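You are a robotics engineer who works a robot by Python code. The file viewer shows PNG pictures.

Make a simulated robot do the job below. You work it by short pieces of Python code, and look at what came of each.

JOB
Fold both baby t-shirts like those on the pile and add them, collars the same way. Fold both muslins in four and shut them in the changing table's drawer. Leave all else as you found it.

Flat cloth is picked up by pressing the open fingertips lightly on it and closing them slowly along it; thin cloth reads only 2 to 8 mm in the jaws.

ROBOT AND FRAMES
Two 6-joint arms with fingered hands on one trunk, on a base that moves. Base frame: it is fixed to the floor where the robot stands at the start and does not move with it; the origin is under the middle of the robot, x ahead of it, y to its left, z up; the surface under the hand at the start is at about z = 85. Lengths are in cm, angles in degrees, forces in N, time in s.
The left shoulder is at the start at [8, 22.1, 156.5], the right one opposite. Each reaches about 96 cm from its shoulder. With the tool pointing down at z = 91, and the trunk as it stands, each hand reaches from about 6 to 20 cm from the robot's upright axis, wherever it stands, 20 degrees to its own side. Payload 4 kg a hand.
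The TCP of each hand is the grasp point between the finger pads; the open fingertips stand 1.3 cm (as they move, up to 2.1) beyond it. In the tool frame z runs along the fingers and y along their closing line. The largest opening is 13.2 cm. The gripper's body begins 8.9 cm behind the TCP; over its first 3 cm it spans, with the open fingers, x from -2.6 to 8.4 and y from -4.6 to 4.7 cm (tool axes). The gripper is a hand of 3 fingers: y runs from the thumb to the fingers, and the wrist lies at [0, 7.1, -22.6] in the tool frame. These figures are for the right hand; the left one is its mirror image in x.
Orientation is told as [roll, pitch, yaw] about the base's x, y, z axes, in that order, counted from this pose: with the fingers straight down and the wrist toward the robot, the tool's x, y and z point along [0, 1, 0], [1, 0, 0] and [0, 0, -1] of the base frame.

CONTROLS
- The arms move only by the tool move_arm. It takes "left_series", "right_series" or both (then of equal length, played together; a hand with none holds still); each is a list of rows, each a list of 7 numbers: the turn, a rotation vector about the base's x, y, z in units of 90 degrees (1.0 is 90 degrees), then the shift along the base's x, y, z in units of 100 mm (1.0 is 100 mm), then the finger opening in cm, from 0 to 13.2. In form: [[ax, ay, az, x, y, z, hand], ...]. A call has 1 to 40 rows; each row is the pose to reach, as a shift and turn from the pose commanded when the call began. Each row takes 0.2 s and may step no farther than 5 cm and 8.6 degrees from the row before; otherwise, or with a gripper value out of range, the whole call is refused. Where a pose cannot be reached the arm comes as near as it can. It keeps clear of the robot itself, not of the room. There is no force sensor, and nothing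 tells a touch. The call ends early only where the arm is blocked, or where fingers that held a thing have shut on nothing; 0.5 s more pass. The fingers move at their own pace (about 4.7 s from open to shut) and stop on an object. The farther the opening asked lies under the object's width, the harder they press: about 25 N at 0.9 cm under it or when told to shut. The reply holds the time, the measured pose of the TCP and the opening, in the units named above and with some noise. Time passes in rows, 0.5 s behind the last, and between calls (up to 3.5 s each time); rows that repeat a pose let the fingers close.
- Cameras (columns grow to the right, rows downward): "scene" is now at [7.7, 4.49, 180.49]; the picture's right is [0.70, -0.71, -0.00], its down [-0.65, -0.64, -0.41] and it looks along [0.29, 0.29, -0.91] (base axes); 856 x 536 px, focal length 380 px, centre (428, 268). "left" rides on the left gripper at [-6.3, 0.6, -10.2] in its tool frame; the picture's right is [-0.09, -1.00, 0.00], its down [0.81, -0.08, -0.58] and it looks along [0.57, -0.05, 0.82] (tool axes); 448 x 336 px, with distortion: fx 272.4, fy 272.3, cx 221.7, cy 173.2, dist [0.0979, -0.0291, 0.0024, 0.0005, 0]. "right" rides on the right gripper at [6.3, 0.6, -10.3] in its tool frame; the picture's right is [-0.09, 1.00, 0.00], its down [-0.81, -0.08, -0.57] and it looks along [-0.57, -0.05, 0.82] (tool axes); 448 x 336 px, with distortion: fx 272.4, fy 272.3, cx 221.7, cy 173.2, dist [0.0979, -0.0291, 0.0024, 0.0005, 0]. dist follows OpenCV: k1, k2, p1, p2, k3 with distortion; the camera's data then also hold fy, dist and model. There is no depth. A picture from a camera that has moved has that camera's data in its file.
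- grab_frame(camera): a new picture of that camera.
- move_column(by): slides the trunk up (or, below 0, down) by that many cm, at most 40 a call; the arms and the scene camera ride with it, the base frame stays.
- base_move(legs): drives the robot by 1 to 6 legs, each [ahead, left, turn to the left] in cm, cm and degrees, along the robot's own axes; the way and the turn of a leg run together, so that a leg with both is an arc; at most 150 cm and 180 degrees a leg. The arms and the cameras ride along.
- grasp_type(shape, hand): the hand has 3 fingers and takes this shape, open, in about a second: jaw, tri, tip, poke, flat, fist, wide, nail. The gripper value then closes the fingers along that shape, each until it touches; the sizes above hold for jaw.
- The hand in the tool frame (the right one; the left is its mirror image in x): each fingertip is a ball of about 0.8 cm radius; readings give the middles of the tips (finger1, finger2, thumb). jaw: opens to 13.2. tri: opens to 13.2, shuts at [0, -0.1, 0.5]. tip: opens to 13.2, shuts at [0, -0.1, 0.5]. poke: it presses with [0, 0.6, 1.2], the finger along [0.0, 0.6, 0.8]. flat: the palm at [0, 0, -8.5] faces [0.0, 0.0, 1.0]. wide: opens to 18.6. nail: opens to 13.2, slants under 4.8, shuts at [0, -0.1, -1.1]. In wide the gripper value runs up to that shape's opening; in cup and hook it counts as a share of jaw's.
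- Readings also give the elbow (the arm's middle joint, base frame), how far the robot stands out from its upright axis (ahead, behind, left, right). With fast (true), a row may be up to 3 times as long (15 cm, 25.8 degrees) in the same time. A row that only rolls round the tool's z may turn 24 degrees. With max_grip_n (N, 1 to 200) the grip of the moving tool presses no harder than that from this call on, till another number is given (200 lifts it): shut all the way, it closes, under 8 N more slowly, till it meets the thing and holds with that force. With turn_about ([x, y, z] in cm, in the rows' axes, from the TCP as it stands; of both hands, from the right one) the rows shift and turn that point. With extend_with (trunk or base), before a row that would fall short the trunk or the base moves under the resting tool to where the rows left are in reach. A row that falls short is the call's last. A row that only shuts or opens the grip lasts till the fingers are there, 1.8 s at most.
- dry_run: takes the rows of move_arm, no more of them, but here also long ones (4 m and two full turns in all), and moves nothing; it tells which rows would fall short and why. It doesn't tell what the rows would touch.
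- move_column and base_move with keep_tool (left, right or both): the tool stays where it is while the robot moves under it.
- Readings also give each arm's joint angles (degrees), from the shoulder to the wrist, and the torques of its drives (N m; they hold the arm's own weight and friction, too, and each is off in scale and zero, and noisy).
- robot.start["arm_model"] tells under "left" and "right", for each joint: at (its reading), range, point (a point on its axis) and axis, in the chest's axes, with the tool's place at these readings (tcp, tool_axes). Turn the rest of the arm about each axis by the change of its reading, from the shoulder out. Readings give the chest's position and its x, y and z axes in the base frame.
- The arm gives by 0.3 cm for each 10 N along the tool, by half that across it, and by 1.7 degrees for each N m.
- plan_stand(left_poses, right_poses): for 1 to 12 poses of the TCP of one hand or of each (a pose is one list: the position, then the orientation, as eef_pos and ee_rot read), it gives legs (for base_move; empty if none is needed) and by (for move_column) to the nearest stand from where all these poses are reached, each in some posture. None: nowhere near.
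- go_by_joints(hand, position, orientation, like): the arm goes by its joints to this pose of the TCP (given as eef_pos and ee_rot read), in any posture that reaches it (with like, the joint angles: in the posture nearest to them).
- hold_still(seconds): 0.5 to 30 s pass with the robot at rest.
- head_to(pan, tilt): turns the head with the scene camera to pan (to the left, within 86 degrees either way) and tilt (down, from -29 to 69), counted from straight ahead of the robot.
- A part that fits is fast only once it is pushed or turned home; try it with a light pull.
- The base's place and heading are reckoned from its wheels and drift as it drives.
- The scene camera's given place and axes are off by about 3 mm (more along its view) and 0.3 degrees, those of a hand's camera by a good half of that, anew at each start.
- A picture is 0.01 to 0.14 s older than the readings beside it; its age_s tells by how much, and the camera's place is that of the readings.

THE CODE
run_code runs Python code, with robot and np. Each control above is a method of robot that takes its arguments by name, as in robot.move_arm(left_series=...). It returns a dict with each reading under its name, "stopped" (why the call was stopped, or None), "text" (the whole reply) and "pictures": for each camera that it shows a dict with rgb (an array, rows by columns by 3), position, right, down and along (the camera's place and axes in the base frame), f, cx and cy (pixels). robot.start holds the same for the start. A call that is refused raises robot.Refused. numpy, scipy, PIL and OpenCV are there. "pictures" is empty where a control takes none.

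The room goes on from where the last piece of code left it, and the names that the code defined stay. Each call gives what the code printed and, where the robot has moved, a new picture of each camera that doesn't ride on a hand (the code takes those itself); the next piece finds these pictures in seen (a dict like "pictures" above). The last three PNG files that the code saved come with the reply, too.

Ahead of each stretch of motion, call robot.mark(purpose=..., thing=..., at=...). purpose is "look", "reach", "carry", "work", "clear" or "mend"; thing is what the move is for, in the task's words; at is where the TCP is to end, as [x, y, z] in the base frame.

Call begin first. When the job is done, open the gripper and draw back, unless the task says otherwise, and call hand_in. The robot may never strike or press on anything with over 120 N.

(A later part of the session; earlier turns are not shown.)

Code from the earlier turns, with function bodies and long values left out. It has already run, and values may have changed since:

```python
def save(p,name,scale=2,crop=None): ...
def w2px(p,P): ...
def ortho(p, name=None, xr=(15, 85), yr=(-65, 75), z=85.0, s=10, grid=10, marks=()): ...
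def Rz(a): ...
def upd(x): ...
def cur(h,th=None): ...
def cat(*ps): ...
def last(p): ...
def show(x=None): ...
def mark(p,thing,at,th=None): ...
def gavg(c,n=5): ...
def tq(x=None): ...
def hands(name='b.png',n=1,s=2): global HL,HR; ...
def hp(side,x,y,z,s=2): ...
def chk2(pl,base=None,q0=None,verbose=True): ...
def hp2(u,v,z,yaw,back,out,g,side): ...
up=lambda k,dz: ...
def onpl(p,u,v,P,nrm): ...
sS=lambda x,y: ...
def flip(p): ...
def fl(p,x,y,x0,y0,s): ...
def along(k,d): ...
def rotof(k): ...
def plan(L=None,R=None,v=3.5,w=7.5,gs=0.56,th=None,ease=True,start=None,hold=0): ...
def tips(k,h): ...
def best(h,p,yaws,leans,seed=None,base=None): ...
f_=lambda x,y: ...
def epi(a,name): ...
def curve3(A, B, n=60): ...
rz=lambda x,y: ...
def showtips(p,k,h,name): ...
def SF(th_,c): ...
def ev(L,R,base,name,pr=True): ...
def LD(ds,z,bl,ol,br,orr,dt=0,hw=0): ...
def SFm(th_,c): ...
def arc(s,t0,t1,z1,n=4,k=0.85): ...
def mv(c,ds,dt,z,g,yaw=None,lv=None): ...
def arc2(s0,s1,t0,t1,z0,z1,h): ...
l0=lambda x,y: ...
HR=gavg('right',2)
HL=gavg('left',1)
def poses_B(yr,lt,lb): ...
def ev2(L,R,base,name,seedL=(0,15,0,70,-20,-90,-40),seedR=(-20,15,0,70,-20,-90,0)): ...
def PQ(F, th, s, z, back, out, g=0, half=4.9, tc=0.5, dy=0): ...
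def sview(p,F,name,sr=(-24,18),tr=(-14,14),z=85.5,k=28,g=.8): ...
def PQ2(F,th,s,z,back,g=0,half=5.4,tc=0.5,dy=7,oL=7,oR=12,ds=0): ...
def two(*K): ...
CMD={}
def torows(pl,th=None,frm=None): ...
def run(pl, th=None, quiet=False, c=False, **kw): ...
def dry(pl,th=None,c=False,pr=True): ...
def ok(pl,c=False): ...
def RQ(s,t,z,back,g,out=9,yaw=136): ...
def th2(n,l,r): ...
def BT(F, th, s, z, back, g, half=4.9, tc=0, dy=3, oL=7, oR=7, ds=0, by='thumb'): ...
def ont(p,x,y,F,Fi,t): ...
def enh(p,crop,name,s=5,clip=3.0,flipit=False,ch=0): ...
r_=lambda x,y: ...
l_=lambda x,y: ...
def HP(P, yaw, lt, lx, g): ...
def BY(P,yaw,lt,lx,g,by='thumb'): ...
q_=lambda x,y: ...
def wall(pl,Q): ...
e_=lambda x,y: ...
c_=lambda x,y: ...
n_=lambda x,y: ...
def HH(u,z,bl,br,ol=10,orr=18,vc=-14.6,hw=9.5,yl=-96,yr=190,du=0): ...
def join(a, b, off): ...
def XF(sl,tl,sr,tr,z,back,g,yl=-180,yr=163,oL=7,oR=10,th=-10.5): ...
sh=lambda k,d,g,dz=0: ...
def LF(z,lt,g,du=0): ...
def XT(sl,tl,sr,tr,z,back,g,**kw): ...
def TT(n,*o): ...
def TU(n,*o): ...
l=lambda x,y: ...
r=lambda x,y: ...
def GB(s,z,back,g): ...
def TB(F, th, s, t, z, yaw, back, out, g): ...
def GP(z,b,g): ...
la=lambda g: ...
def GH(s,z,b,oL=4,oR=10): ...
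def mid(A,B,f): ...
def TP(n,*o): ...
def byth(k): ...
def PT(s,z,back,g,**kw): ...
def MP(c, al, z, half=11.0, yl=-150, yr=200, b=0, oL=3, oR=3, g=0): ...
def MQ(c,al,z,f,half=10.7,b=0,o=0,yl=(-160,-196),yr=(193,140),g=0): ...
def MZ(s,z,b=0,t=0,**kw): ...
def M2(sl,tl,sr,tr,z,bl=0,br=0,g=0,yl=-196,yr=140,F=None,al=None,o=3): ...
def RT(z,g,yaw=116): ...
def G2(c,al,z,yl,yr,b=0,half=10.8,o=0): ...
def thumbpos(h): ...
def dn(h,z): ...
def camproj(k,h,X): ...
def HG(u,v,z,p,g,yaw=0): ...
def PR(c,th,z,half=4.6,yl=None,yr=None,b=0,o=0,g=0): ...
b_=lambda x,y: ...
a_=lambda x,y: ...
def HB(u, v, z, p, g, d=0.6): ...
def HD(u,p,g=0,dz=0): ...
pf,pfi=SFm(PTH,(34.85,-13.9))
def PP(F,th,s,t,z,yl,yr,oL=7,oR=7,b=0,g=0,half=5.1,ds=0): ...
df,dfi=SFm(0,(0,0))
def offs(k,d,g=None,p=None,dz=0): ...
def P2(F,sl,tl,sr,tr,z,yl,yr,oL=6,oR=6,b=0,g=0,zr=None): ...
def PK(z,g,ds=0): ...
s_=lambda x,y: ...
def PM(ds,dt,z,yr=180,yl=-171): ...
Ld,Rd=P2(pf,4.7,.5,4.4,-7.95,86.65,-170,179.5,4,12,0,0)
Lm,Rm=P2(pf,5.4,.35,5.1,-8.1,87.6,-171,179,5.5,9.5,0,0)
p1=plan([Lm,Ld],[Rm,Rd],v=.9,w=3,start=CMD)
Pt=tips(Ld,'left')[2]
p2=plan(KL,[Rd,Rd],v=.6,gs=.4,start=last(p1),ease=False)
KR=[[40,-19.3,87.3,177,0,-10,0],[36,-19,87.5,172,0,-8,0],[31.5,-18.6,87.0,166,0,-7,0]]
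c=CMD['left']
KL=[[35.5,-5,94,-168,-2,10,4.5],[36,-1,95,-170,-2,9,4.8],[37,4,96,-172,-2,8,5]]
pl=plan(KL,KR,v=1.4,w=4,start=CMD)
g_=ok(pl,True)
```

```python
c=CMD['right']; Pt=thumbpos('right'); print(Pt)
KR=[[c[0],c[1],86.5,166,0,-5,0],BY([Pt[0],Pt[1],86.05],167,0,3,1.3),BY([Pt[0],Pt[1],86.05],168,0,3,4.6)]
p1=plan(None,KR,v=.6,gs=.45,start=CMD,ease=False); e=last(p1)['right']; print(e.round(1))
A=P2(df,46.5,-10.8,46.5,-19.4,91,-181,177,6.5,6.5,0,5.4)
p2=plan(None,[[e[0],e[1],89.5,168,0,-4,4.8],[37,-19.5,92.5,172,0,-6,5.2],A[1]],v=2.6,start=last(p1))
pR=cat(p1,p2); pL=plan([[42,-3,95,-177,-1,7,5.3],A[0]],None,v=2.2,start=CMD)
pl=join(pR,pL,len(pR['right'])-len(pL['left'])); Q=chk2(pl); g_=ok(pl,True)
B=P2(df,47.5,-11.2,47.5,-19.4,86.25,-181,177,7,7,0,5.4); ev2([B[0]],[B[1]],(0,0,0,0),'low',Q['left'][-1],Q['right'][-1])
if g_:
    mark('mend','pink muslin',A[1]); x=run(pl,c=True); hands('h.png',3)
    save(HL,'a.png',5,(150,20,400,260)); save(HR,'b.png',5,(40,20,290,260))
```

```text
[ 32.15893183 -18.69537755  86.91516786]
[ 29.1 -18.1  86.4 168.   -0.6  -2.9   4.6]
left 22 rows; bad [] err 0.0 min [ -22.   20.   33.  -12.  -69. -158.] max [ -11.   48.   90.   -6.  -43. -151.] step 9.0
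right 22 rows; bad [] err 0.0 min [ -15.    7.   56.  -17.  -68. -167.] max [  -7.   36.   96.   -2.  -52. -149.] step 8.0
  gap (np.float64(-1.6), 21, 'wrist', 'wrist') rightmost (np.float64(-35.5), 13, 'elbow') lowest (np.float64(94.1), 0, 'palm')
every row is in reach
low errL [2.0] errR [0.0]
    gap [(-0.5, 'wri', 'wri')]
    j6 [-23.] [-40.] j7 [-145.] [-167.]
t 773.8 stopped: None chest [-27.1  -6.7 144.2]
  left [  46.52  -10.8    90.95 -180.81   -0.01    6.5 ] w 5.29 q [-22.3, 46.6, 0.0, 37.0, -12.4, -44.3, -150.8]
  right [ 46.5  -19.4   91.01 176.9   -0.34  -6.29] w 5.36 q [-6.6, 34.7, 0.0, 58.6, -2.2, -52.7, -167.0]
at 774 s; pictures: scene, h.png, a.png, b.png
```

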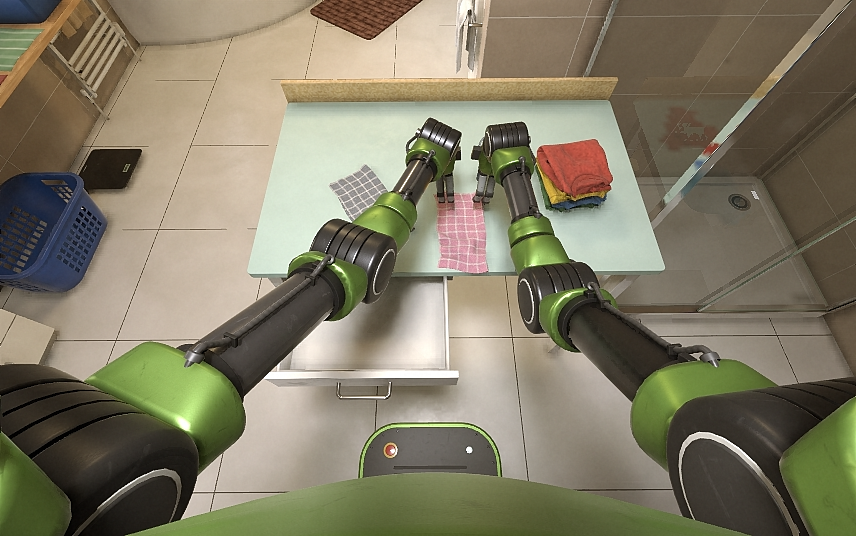

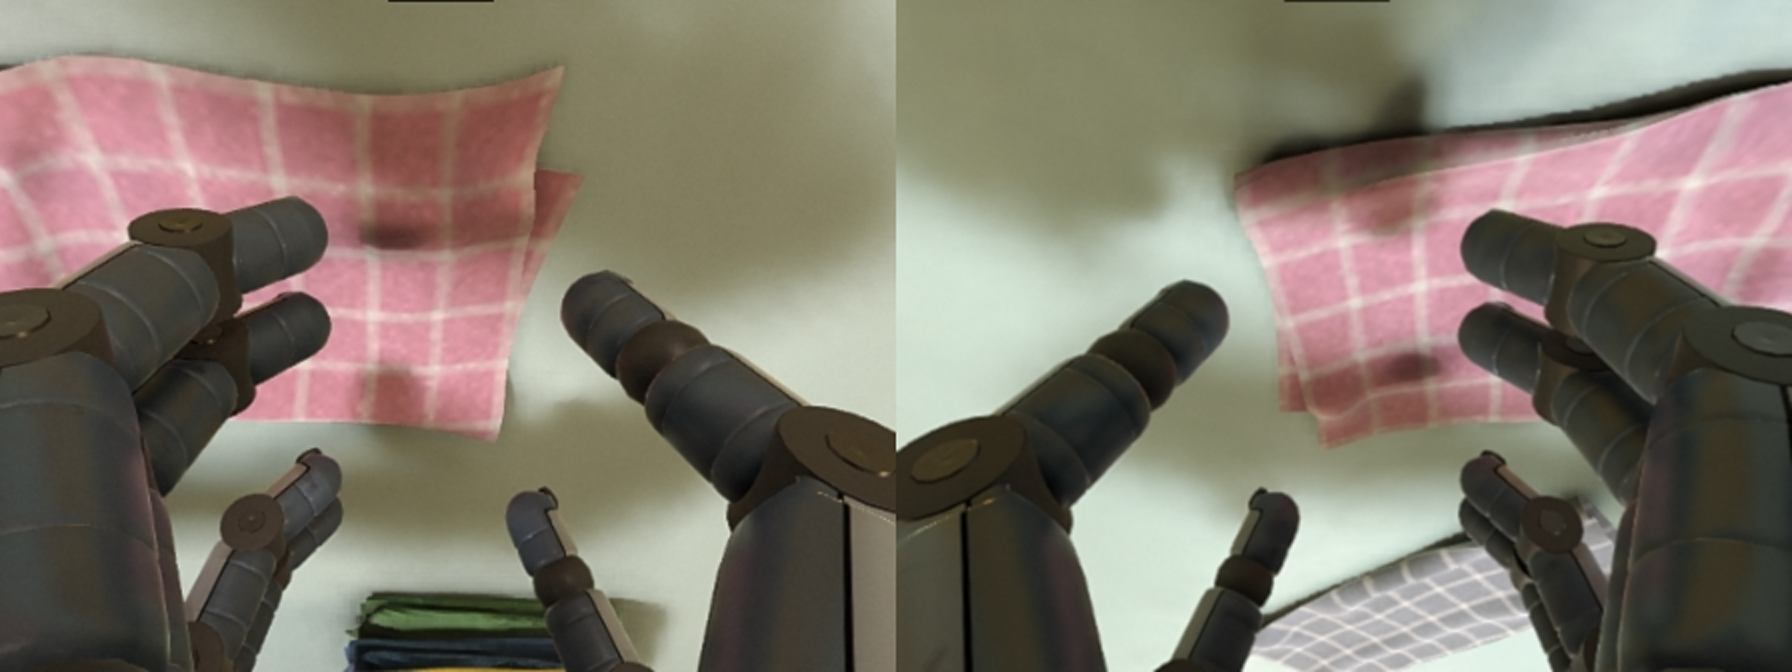

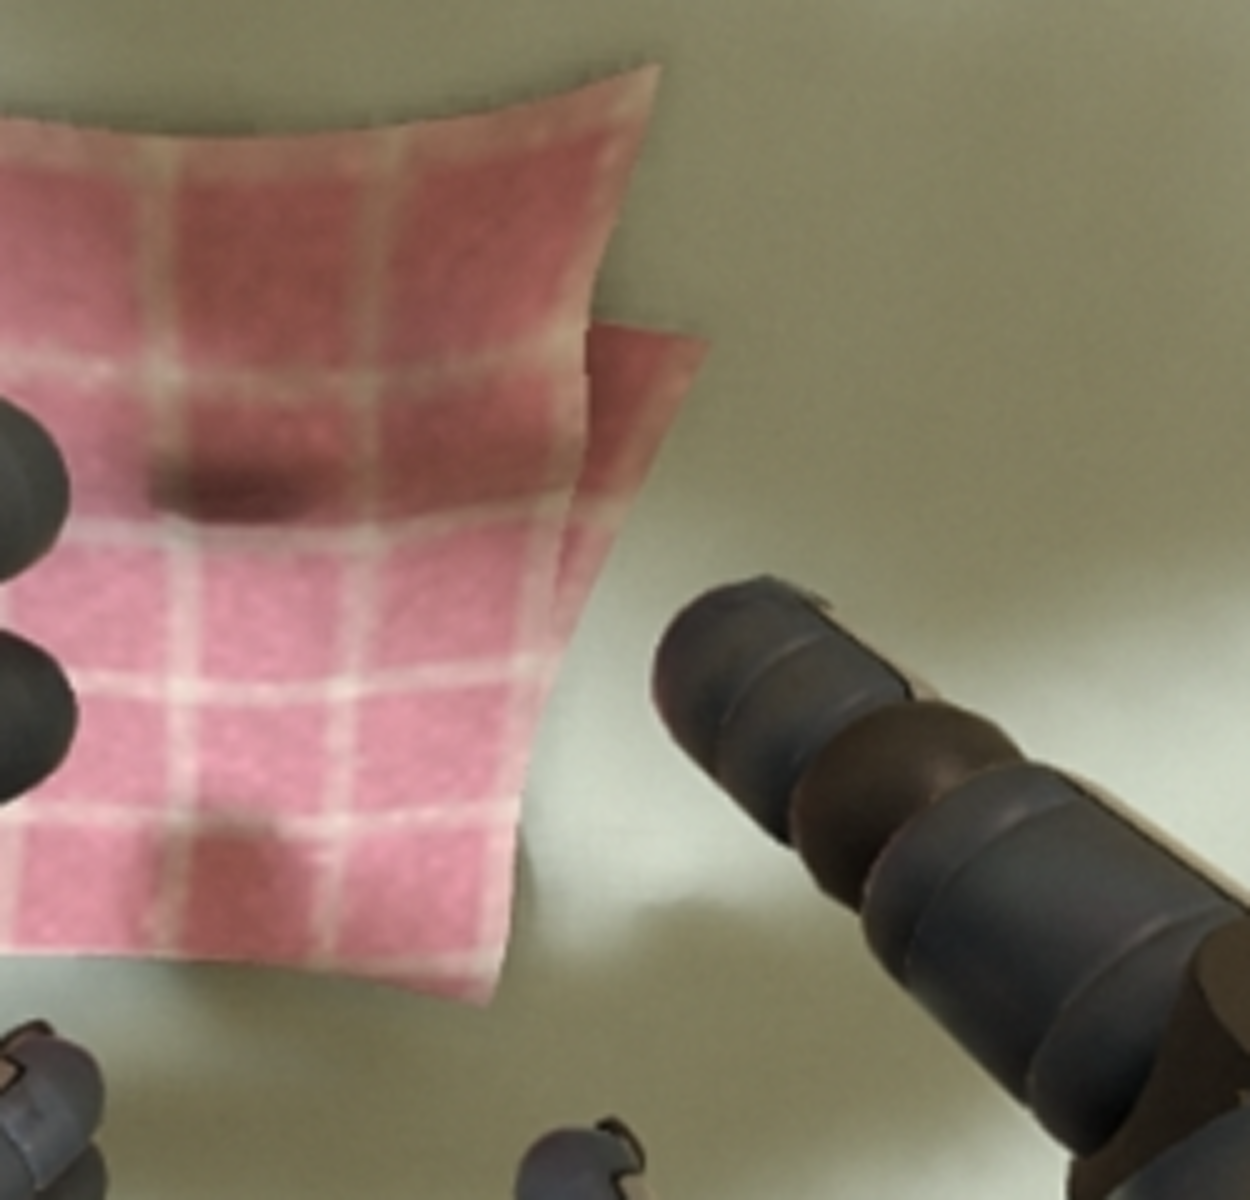

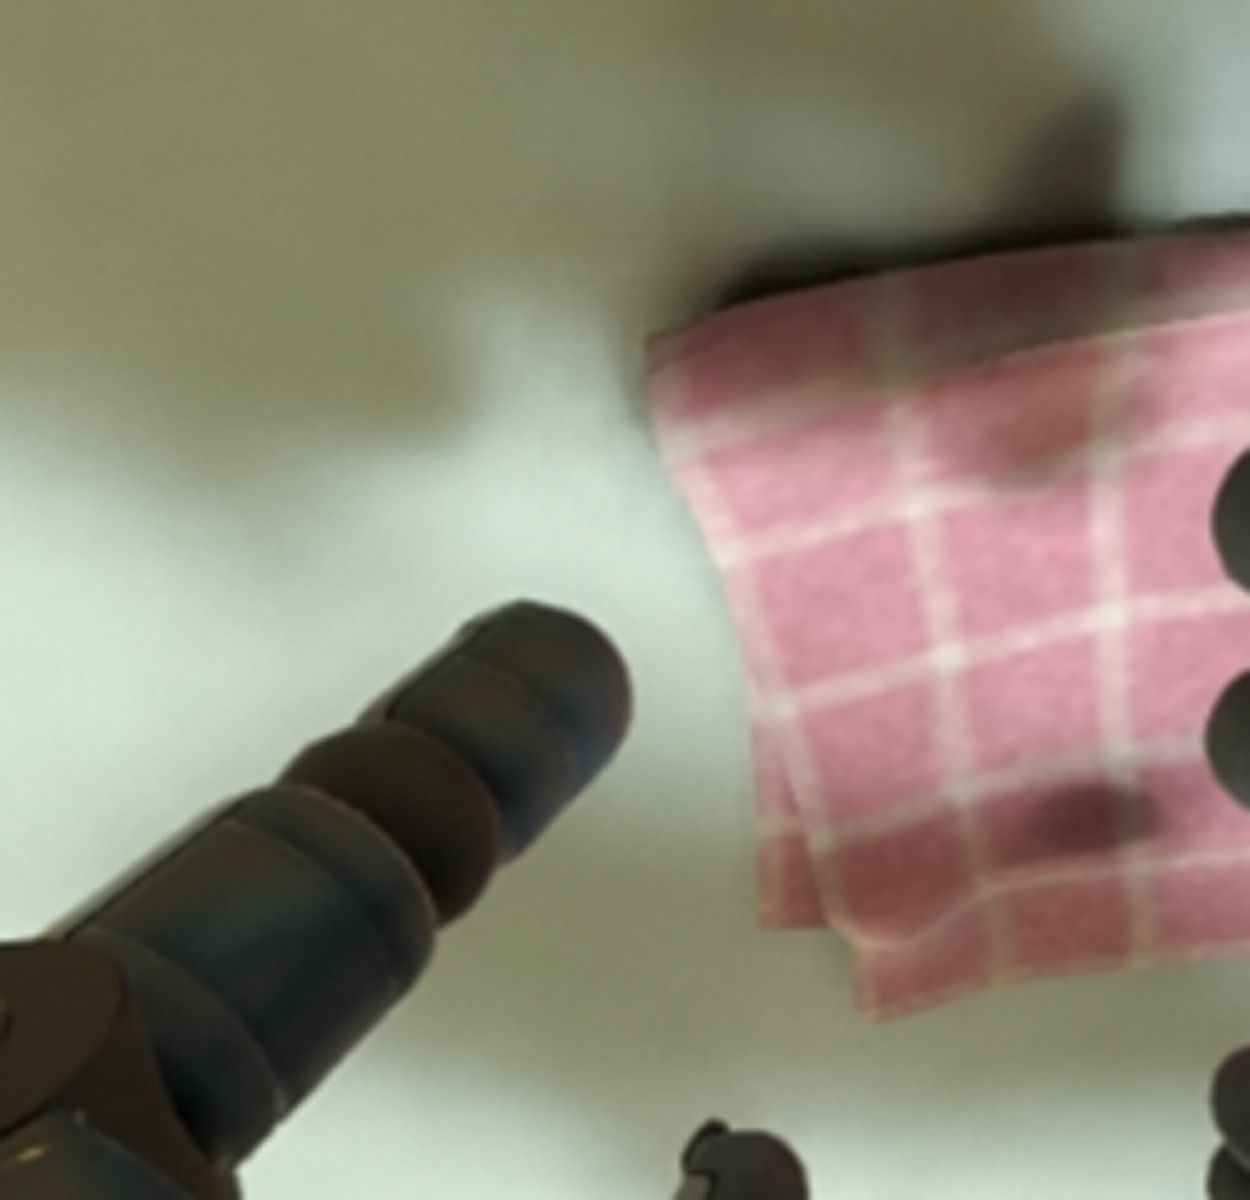

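```python
p=gavg('scene',6); S4=p; ortho(p,'o.png',(20,54),(-26,-2),85.3,30,5)
for n,a,b in(('top corner',l(563,68),r(1328,448)),('low corner',l(583,177),r(1281,410)),('fold corner',l(497,441),r(1236,178))): TU(n,a,b)
for n,o,z in(('top edge',('l',535,175),85.9),('top edge2',('l',530,245),85.7),('low edge',('l',555,235),85.2),('mid',('l',512,330),85.5),('fold side',('r',1400,135),85.6),('fold side2',('r',1520,124),85.6),('top side',('l',365,97),85.3)):
    print(n,hp(*o,z))
```

```text
top corner [49.  -7.2 85. ] [array([-3.8, -0.5]), array([-2.1,  0.6])]
low corner [ 50.4 -10.1  85. ] [array([-0.9, -0.2]), array([-0.6,  0.2])]
fold corner [ 49.2 -20.8  86.3] [array([-1.6, -0.4]), array([-2.3,  0.5])]
top edge [48.8 -9.7 85.9]
top edge2 [ 49.2 -12.   85.7]
low edge [ 50.  -11.9  85.2]
mid [ 49.2 -15.6  85.5]
fold side [ 44.6 -21.   85.6]
fold side2 [ 41.4 -20.8  85.6]
top side [44.1 -8.2 85.3]
at 774 s; pictures: o.png
```

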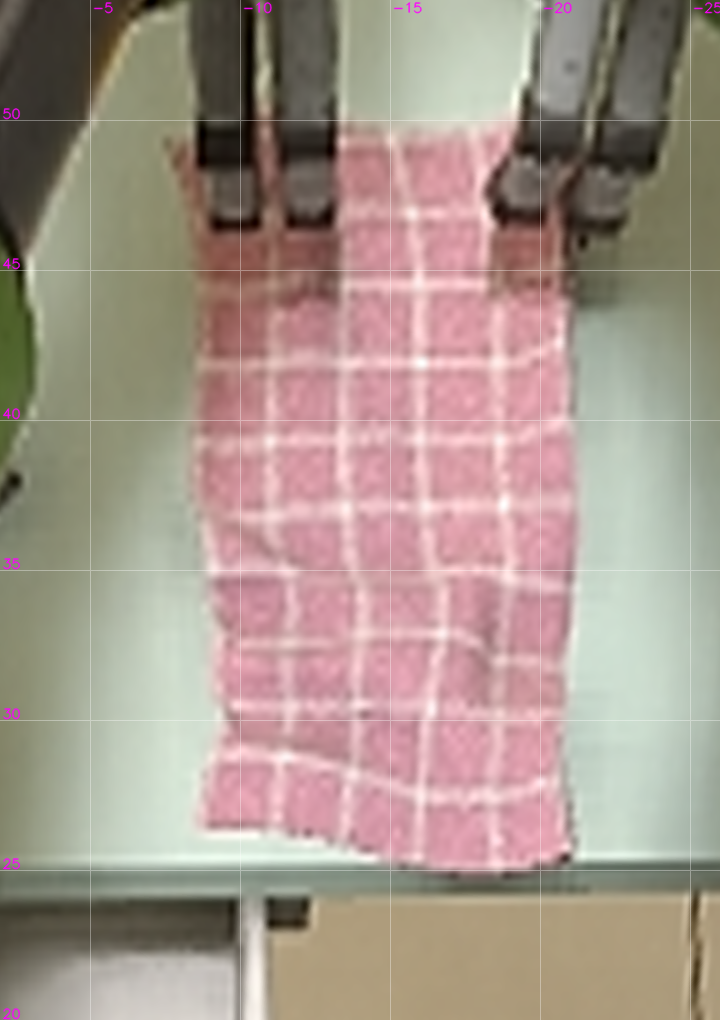

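```python
UF=43.4
def FP(z,gl,gr,lt=1.5):
    return (BY([UF,-11.05,z],-180,lt,-6.5,gl,by='fingers'),BY([UF,-19.35,z],177,lt,6.5,gr,by='fingers'))
A=FP(85.8,5.25,4.3); print(np.round(A,1))
for k,h in zip(A,('left','right')): print(h,tips(k,h).tolist())
Ah=[[*k[:2],91,*k[3:]] for k in A]
pl=plan([Ah[0]],[Ah[1]],v=1,start=CMD); g_=ok(pl,True)
if g_:
    mark('reach','pink muslin',A[0]); x=run(pl,c=True,quiet=True); x=upd(robot.move_column(by=-3.8)); show(x)
    for h in('left','right'): CMD[h]=np.array(cur(h))
    hands('h.png',2)
```

```text
[[  46.8  -11.    86.2 -180.     1.5    6.5    5.2]
 [  46.4  -19.6   86.2  177.     1.2   -6.6    4.3]]
left [[43.4, -12.2, 85.9], [43.4, -9.9, 85.7], [50.3, -11.0, 85.7]]
right [[43.3, -20.5, 85.7], [43.5, -18.2, 85.9], [49.3, -19.7, 85.7]]
every row is in reach
t 776.8 stopped: None chest [-27.2  -6.7 140.4]
  left [  46.78  -10.96   87.26 -180.12    1.42    6.5 ] w 5.29 q [-22.2, 49.8, 0.0, 31.3, -12.7, -43.4, -149.7]
  right [ 46.33 -19.55  87.26 176.81   1.25  -6.38] w 4.18 q [-6.4, 35.6, 0.0, 57.3, -1.7, -54.0, -167.3]
at 777 s; pictures: scene, h.png
```

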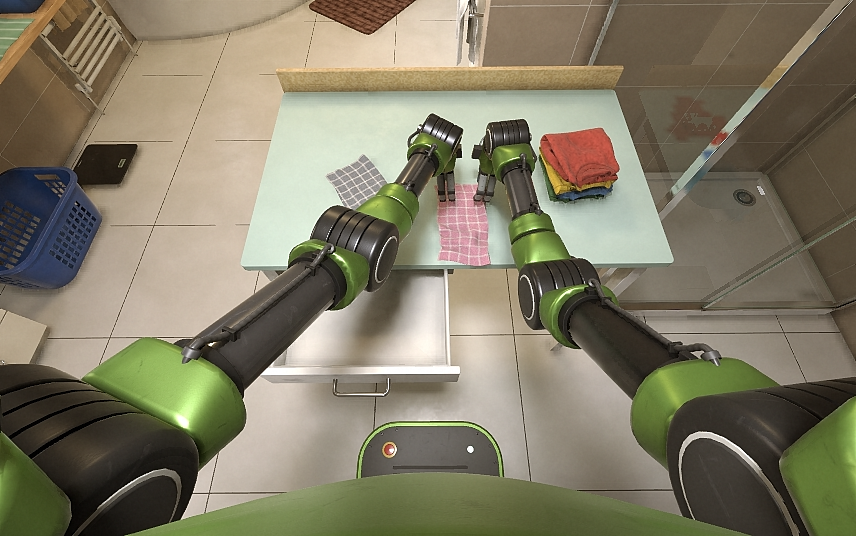

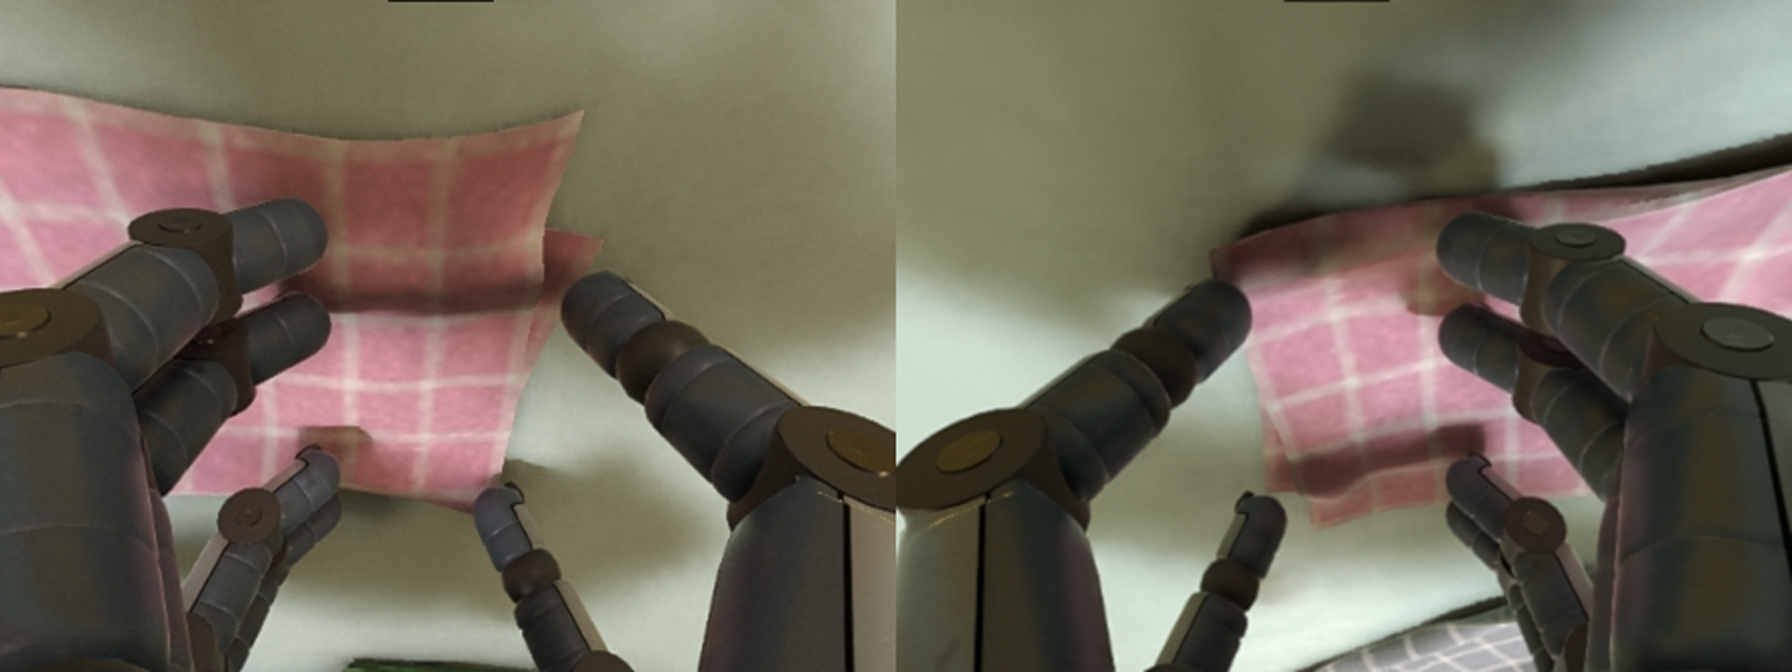

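```python
for n,o,z in(('low corner',('l',603,240),85.1),('low e',('l',558,320),85.1),('top e',('l',543,290),85.7),('R edge',('r',1248,352),85.6),('R corner',('r',1212,250),86)): print(n,hp(*o,z))
print(thumbpos('left').round(2),thumbpos('right').round(2))
for X in([50.3,-11,85.1],[49.9,-10.9,85.1]): print(X,(w2px(HL,np.array(X))*2).round(0),(w2px(HR,np.array(X))*2+[896,0]).round(0))
```

```text
low corner [ 50.4 -10.   85.1]
low e [ 49.9 -12.5  85.1]
top e [ 49.1 -11.2  85.7]
R edge [ 49.1 -17.5  85.6]
R corner [ 49.  -20.9  86. ]
[ 50.3  -11.01  86.83] [ 49.28 -19.67  86.73]
[50.3, -11, 85.1] [588. 274.] [1262.  480.]
[49.9, -10.9, 85.1] [573. 270.] [1274.  480.]
at 777 s; pictures: none, as the robot has not moved
```

```python
def FP(z,gl,gr,lt=1.5,uL=43.05,uR=43.0):
    return (BY([uL,-10.95,z],-180,lt,-6.5,gl,by='fingers'),BY([uR,-19.35,z],177,lt,6.5,gr,by='fingers'))
p1=plan(*two(FP(86.5,5.29,4.18),FP(85.8,5.29,4.18)),v=.6,start=CMD,hold=1)
p2=plan(*two(FP(85.8,3.3,2.7)),gs=.28,start=last(p1),ease=False)
pl=cat(p1,p2); Q=chk2(pl); g_=ok(pl,True)
if g_:
    x=run(pl,c=True); tq(); hands('h.png',2); save(HL,'a.png',5,(130,40,350,290))
```

```text
left 13 rows; bad [] err 0.0 min [ -22.   47.   26.  -13.  -44. -150.] max [ -22.   52.   34.  -12.  -40. -149.] step 2.0
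right 13 rows; bad [] err 0.0 min [  -7.   34.   55.   -2.  -53. -167.] max [  -6.   36.   58.   -2.  -52. -167.] step 1.0
  gap (np.float64(-1.7), 0, 'wrist', 'wrist') rightmost (np.float64(-34.9), 12, 'elbow') lowest (np.float64(93.8), 3, 'palm')
every row is in reach
t 779.9 stopped: None chest [-27.3  -6.6 140.4]
  left [  45.46  -10.83   86.43 -180.01    1.6     6.4 ] w 2.56 q [-22.6, 46.4, 0.0, 36.3, -12.5, -45.3, -149.7]
  right [ 45.19 -19.52  86.41 177.43   0.9   -6.85] w 2.63 q [-6.2, 33.3, 0.0, 59.7, -0.8, -53.6, -168.0]
    left tq [1.33, 18.28, 0.09, 8.58, -0.3, 0.41, 0.04] tips [[-1.26, 1.79, 0.26], [1.18, 1.77, 0.37], [0.0, -1.64, 0.27]]
    right tq [0.35, 17.12, -0.99, 6.94, -0.26, 0.31, -0.12] tips [[1.2, 1.78, 0.38], [-1.19, 1.84, 0.43], [0.02, -1.73, 0.14]]
at 780 s; pictures: scene, h.png, a.png
```

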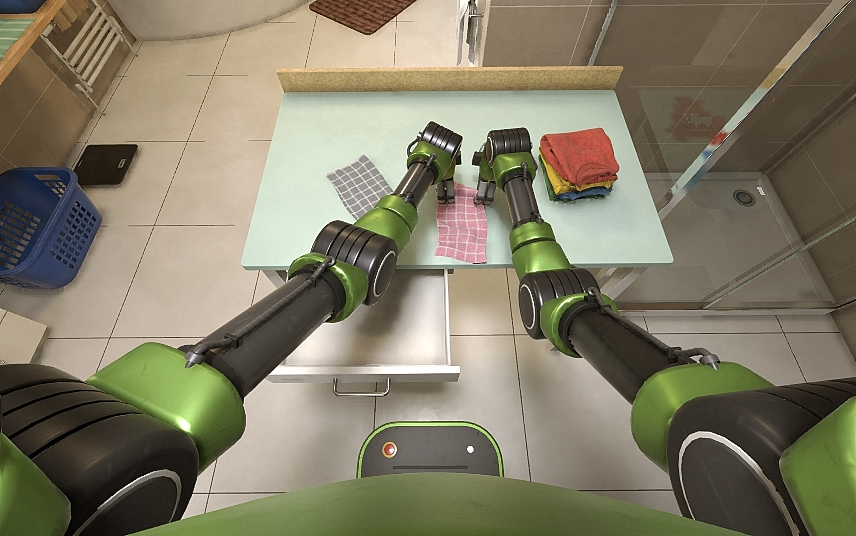

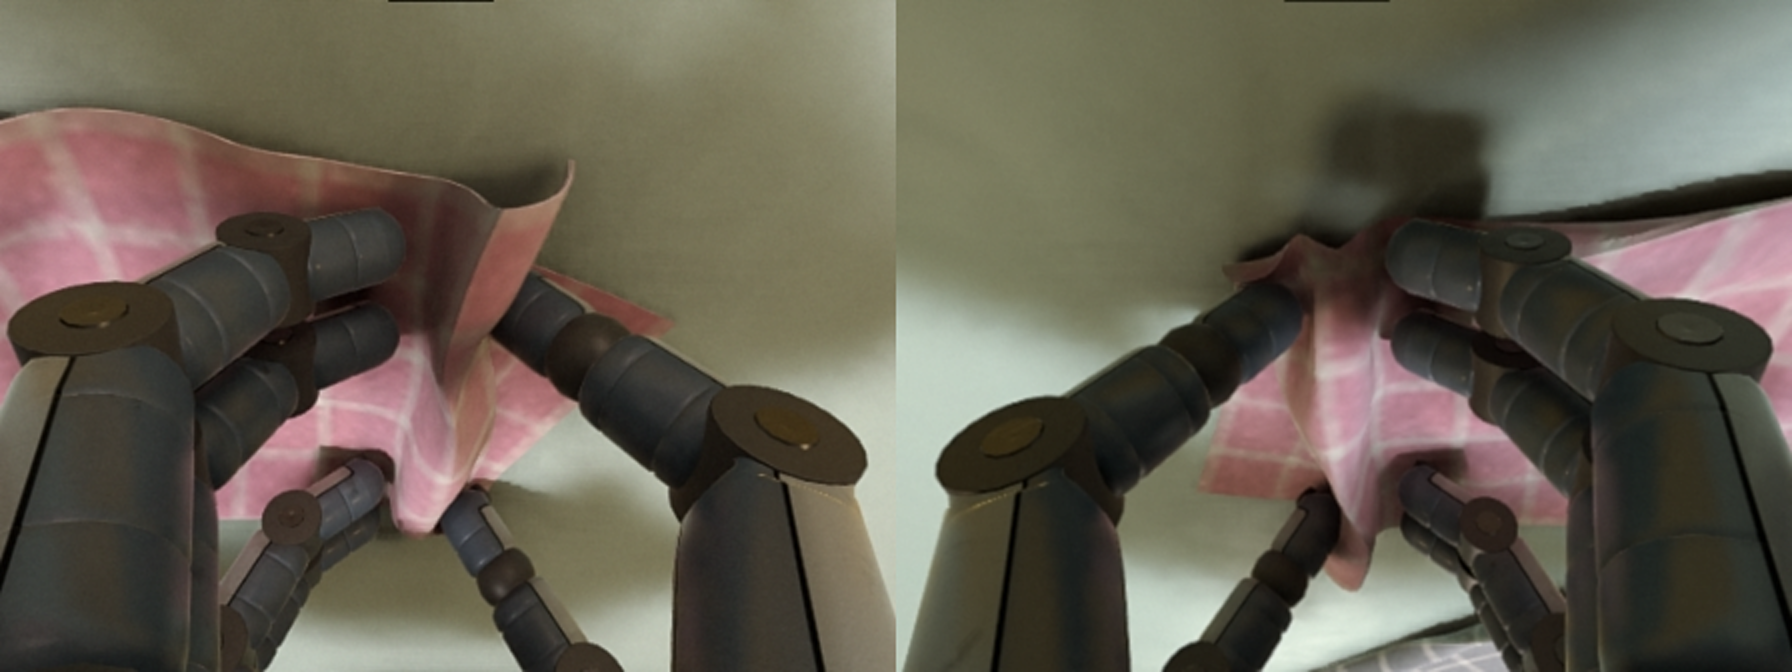

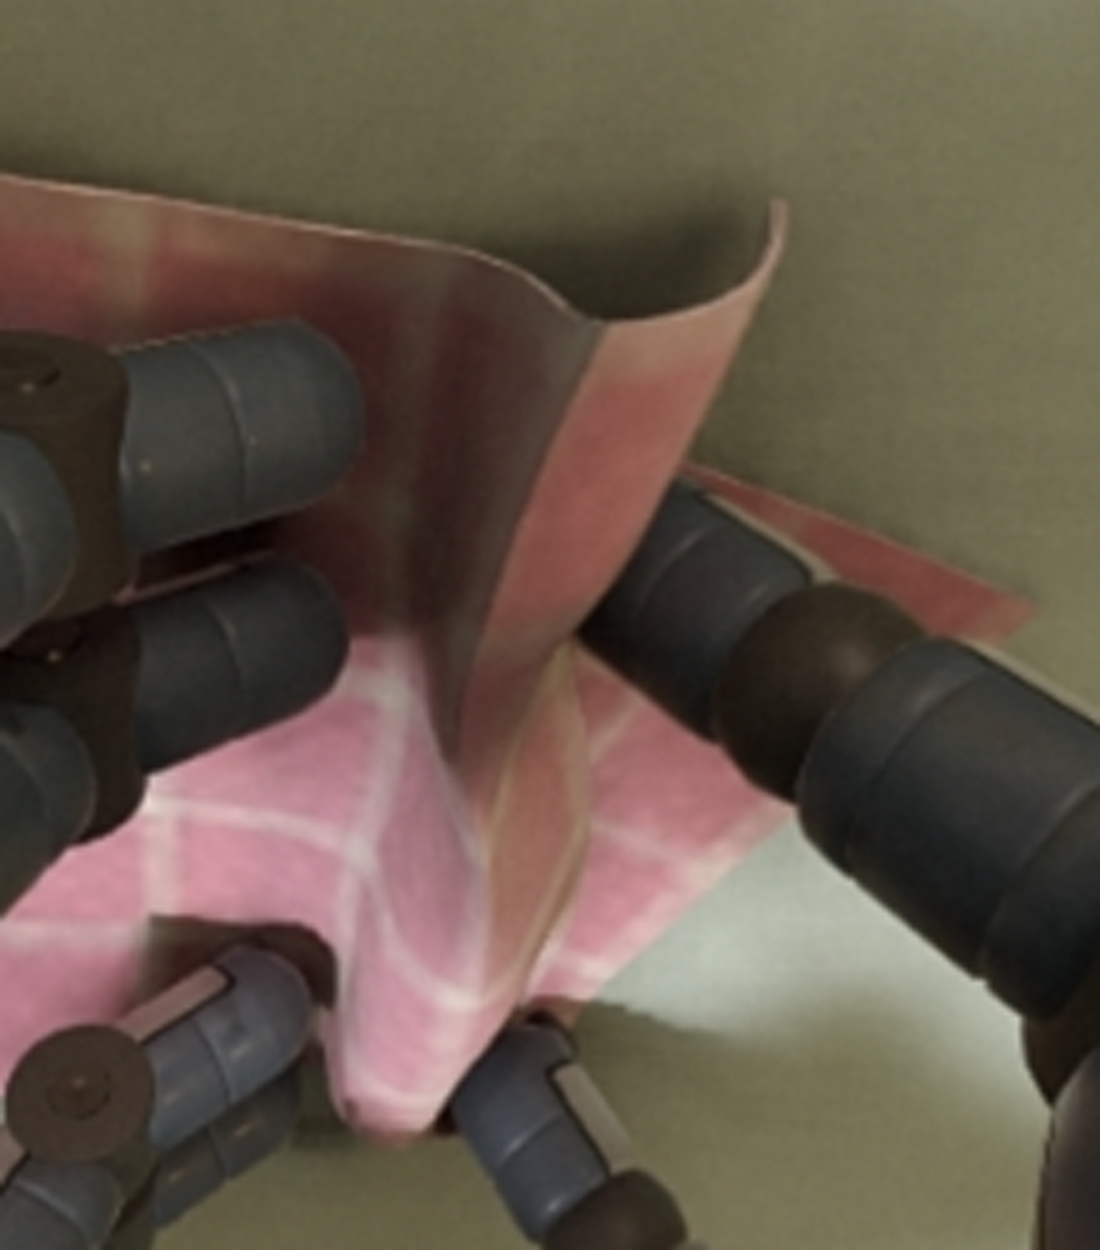

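```python
st={'left':np.array(FP(85.8,2.56,2.63)[0]),'right':np.array(FP(85.8,2.56,2.63)[1])}
p1=plan(*two(FP(85.85,5.4,4.5)),gs=.45,start=st,ease=False); e=last(p1)
upk=lambda k,z:[k[0],k[1],z,*k[3:]]
A=P2(df,33.5,-11,33.5,-19,91.5,-181,179,8,8,12,5)
p2=plan([upk(e['left'],89),[41,-11,91.5,-180.5,-5,7,5.2],A[0]],[upk(e['right'],89),[41,-19.2,91.5,178,-5,-7,4.8],A[1]],v=2.4,start=e)
pl=cat(p1,p2); Q=chk2(pl); g_=ok(pl,True)
for b in(45,55):
    K=[P2(df,17,-10.5,17,-19.3,85,-182,182,7,7,b,4.5),P2(df,22.8,-10.5,22.8,-19.3,85,-182,182,7,7,b,4.5)]
    ev2(*two(*K),(0,0,0,0),'edge %d'%b,Q['left'][-1],Q['right'][-1])
if g_:
    mark('mend','pink muslin',A[0]); x=run(pl,c=True); hands('h.png',3)
    p=gavg('scene',4); S4=p; ortho(p,'o.png',(20,54),(-26,-2),85.3,30,5)
```

```text
left 16 rows; bad [] err 0.0 min [ -29.   16.   23.  -19.  -58. -152.] max [ -22.   53.   91.  -11.  -39. -146.] step 15.0
right 16 rows; bad [] err 0.0 min [  -9.    7.   54.   -4.  -61. -167.] max [  -6.   36.  103.   -1.  -52. -166.] step 9.0
  gap (np.float64(-1.7), 10, 'wrist', 'wrist') rightmost (np.float64(-36.4), 15, 'elbow') lowest (np.float64(93.9), 6, 'palm')
every row is in reach
edge 45 errL [0.0, 0.0] errR [0.0, 0.0]
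    gap [(1.0, 'box', 'box'), (1.0, 'box', 'box')]
    j6 [-50. -41.] [-19. -12.] j7 [-80. -81.] [-63. -69.]
edge 55 errL [0.0, 0.0] errR [0.0, 0.0]
    gap [(1.0, 'box', 'box'), (1.0, 'box', 'box')]
    j6 [-56. -47.] [-31. -24.] j7 [-65. -62.] [-36. -29.]
t 784.5 stopped: None chest [-27.3  -6.7 140.4]
  left [  33.57  -11.02   91.46 -181.14  -11.68    8.22] w 5.15 q [-29.6, 16.0, 0.0, 91.5, -19.6, -58.4, -146.2]
  right [ 33.58 -19.02  91.48 179.05 -12.27  -7.68] w 4.9 q [-9.1, 7.0, 0.0, 103.4, -3.4, -57.8, -166.2]
at 784 s; pictures: scene, h.png, o.png
```

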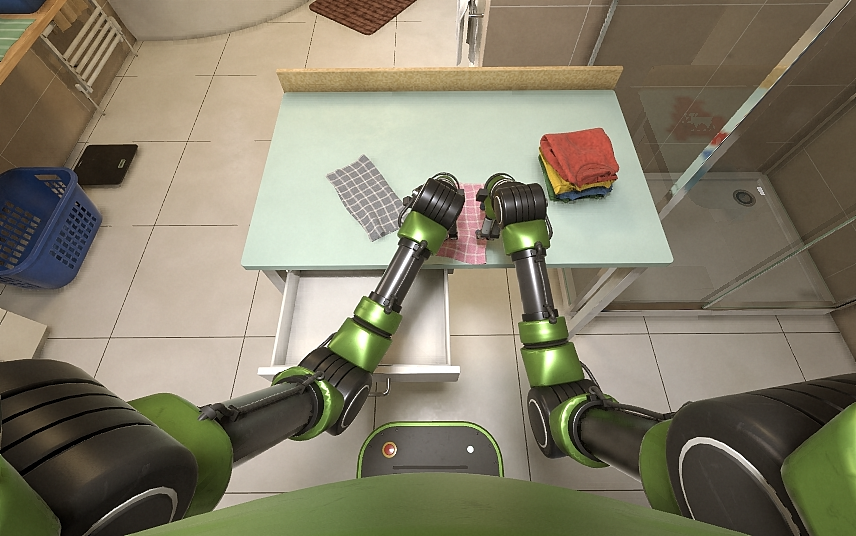

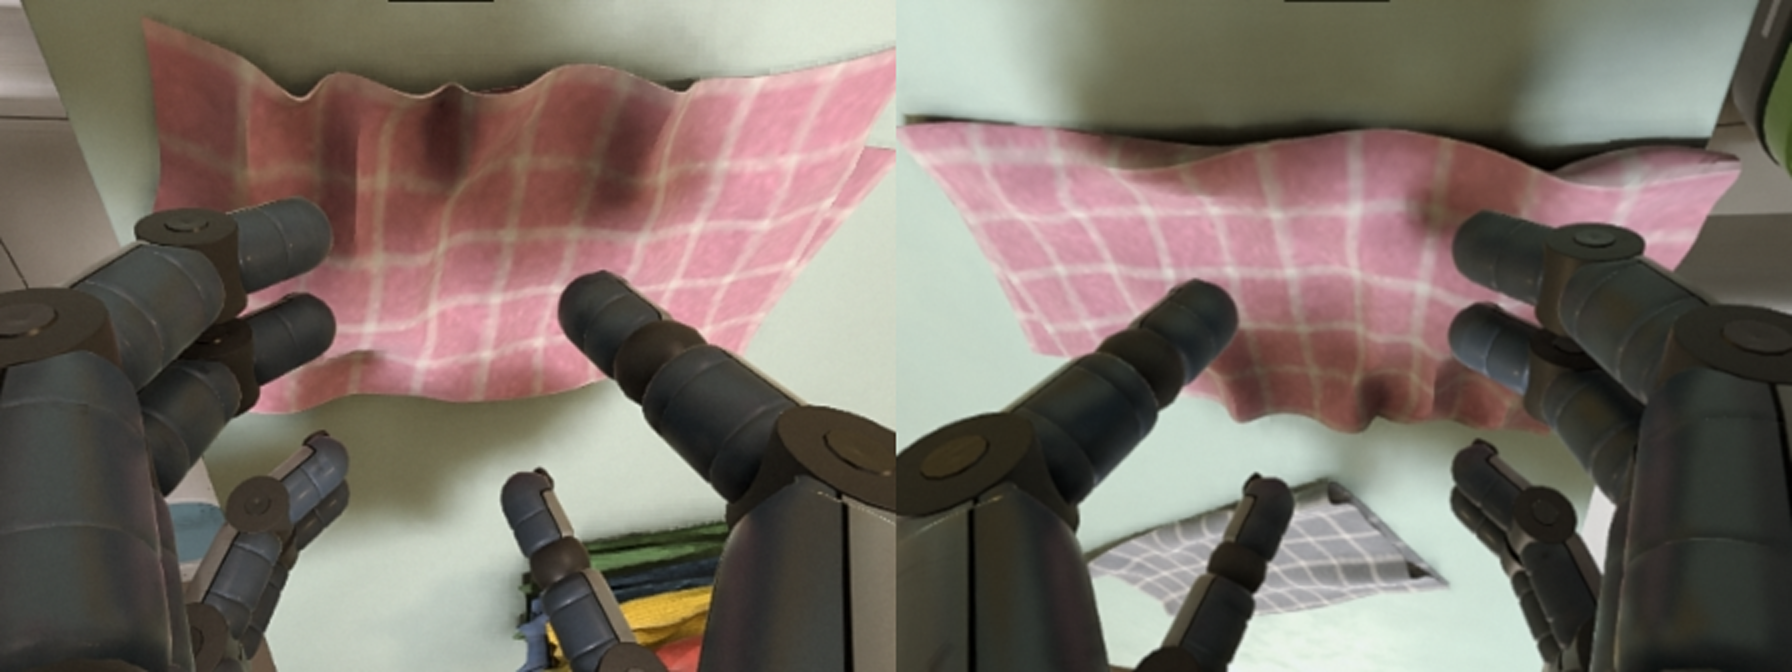

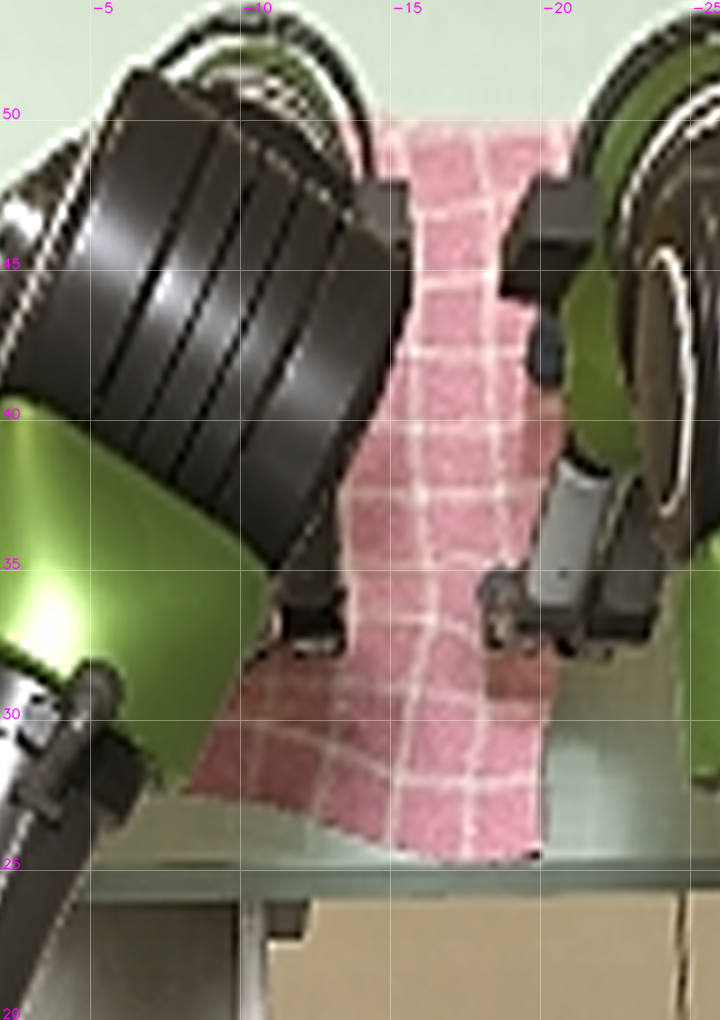

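```python
def DR(uL,uR,z,b=16,g=5,vL=-11.2,vR=-18.9):
    return (BY([uL,vL,z],-181,-b,-8.5,g,by='fingers'),BY([uR,vR,z],179,-b,8.5,g,by='fingers'))
p1=plan(*two(DR(31.5,30.6,87.5),DR(31.4,30.5,85.95)),v=1.4,start=CMD)
p2=plan(*two(DR(25.9,25.9,85.95)),v=.8,start=last(p1))
p3=plan(*two(DR(25.7,25.7,87.5,18),DR(22.5,22.5,89.5,26)),v=1.5,w=4,start=last(p2))
pl=cat(p1,p2,p3); Q=chk2(pl); g_=ok(pl,True)
if g_:
    mark('work','pink muslin',DR(25.9,25.9,85.95)[0]); x=run(pl,c=True); hands('h.png',3)
    p=gavg('scene',4); S4=p; save(p,'s.png',8,(390,180,530,300))
```

```text
left 20 rows; bad [] err 0.0 min [ -39.   -1.   85.  -39.  -56. -145.] max [ -29.   16.  107.  -20.  -47. -129.] step 4.0
right 20 rows; bad [] err 0.0 min [ -13.  -13.   98.  -13.  -55. -166.] max [  -9.    7.  118.   -4.  -40. -157.] step 4.0
  gap (np.float64(-0.9), 0, 'wrist', 'wrist') rightmost (np.float64(-38.9), 19, 'elbow') lowest (np.float64(94.5), 13, 'palm')
every row is in reach
t 789.0 stopped: None chest [-27.5  -6.6 140.4]
  left [  25.34  -11.02   91.35 -181.03  -25.75    9.13] w 5.15 q [-39.1, -1.1, 0.0, 106.7, -39.2, -50.2, -129.1]
  right [ 25.27 -19.1   91.35 179.51 -25.98  -8.35] w 4.93 q [-12.8, -13.1, 0.0, 118.4, -11.9, -39.7, -158.5]
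at 789 s; pictures: scene, h.png, s.png
```

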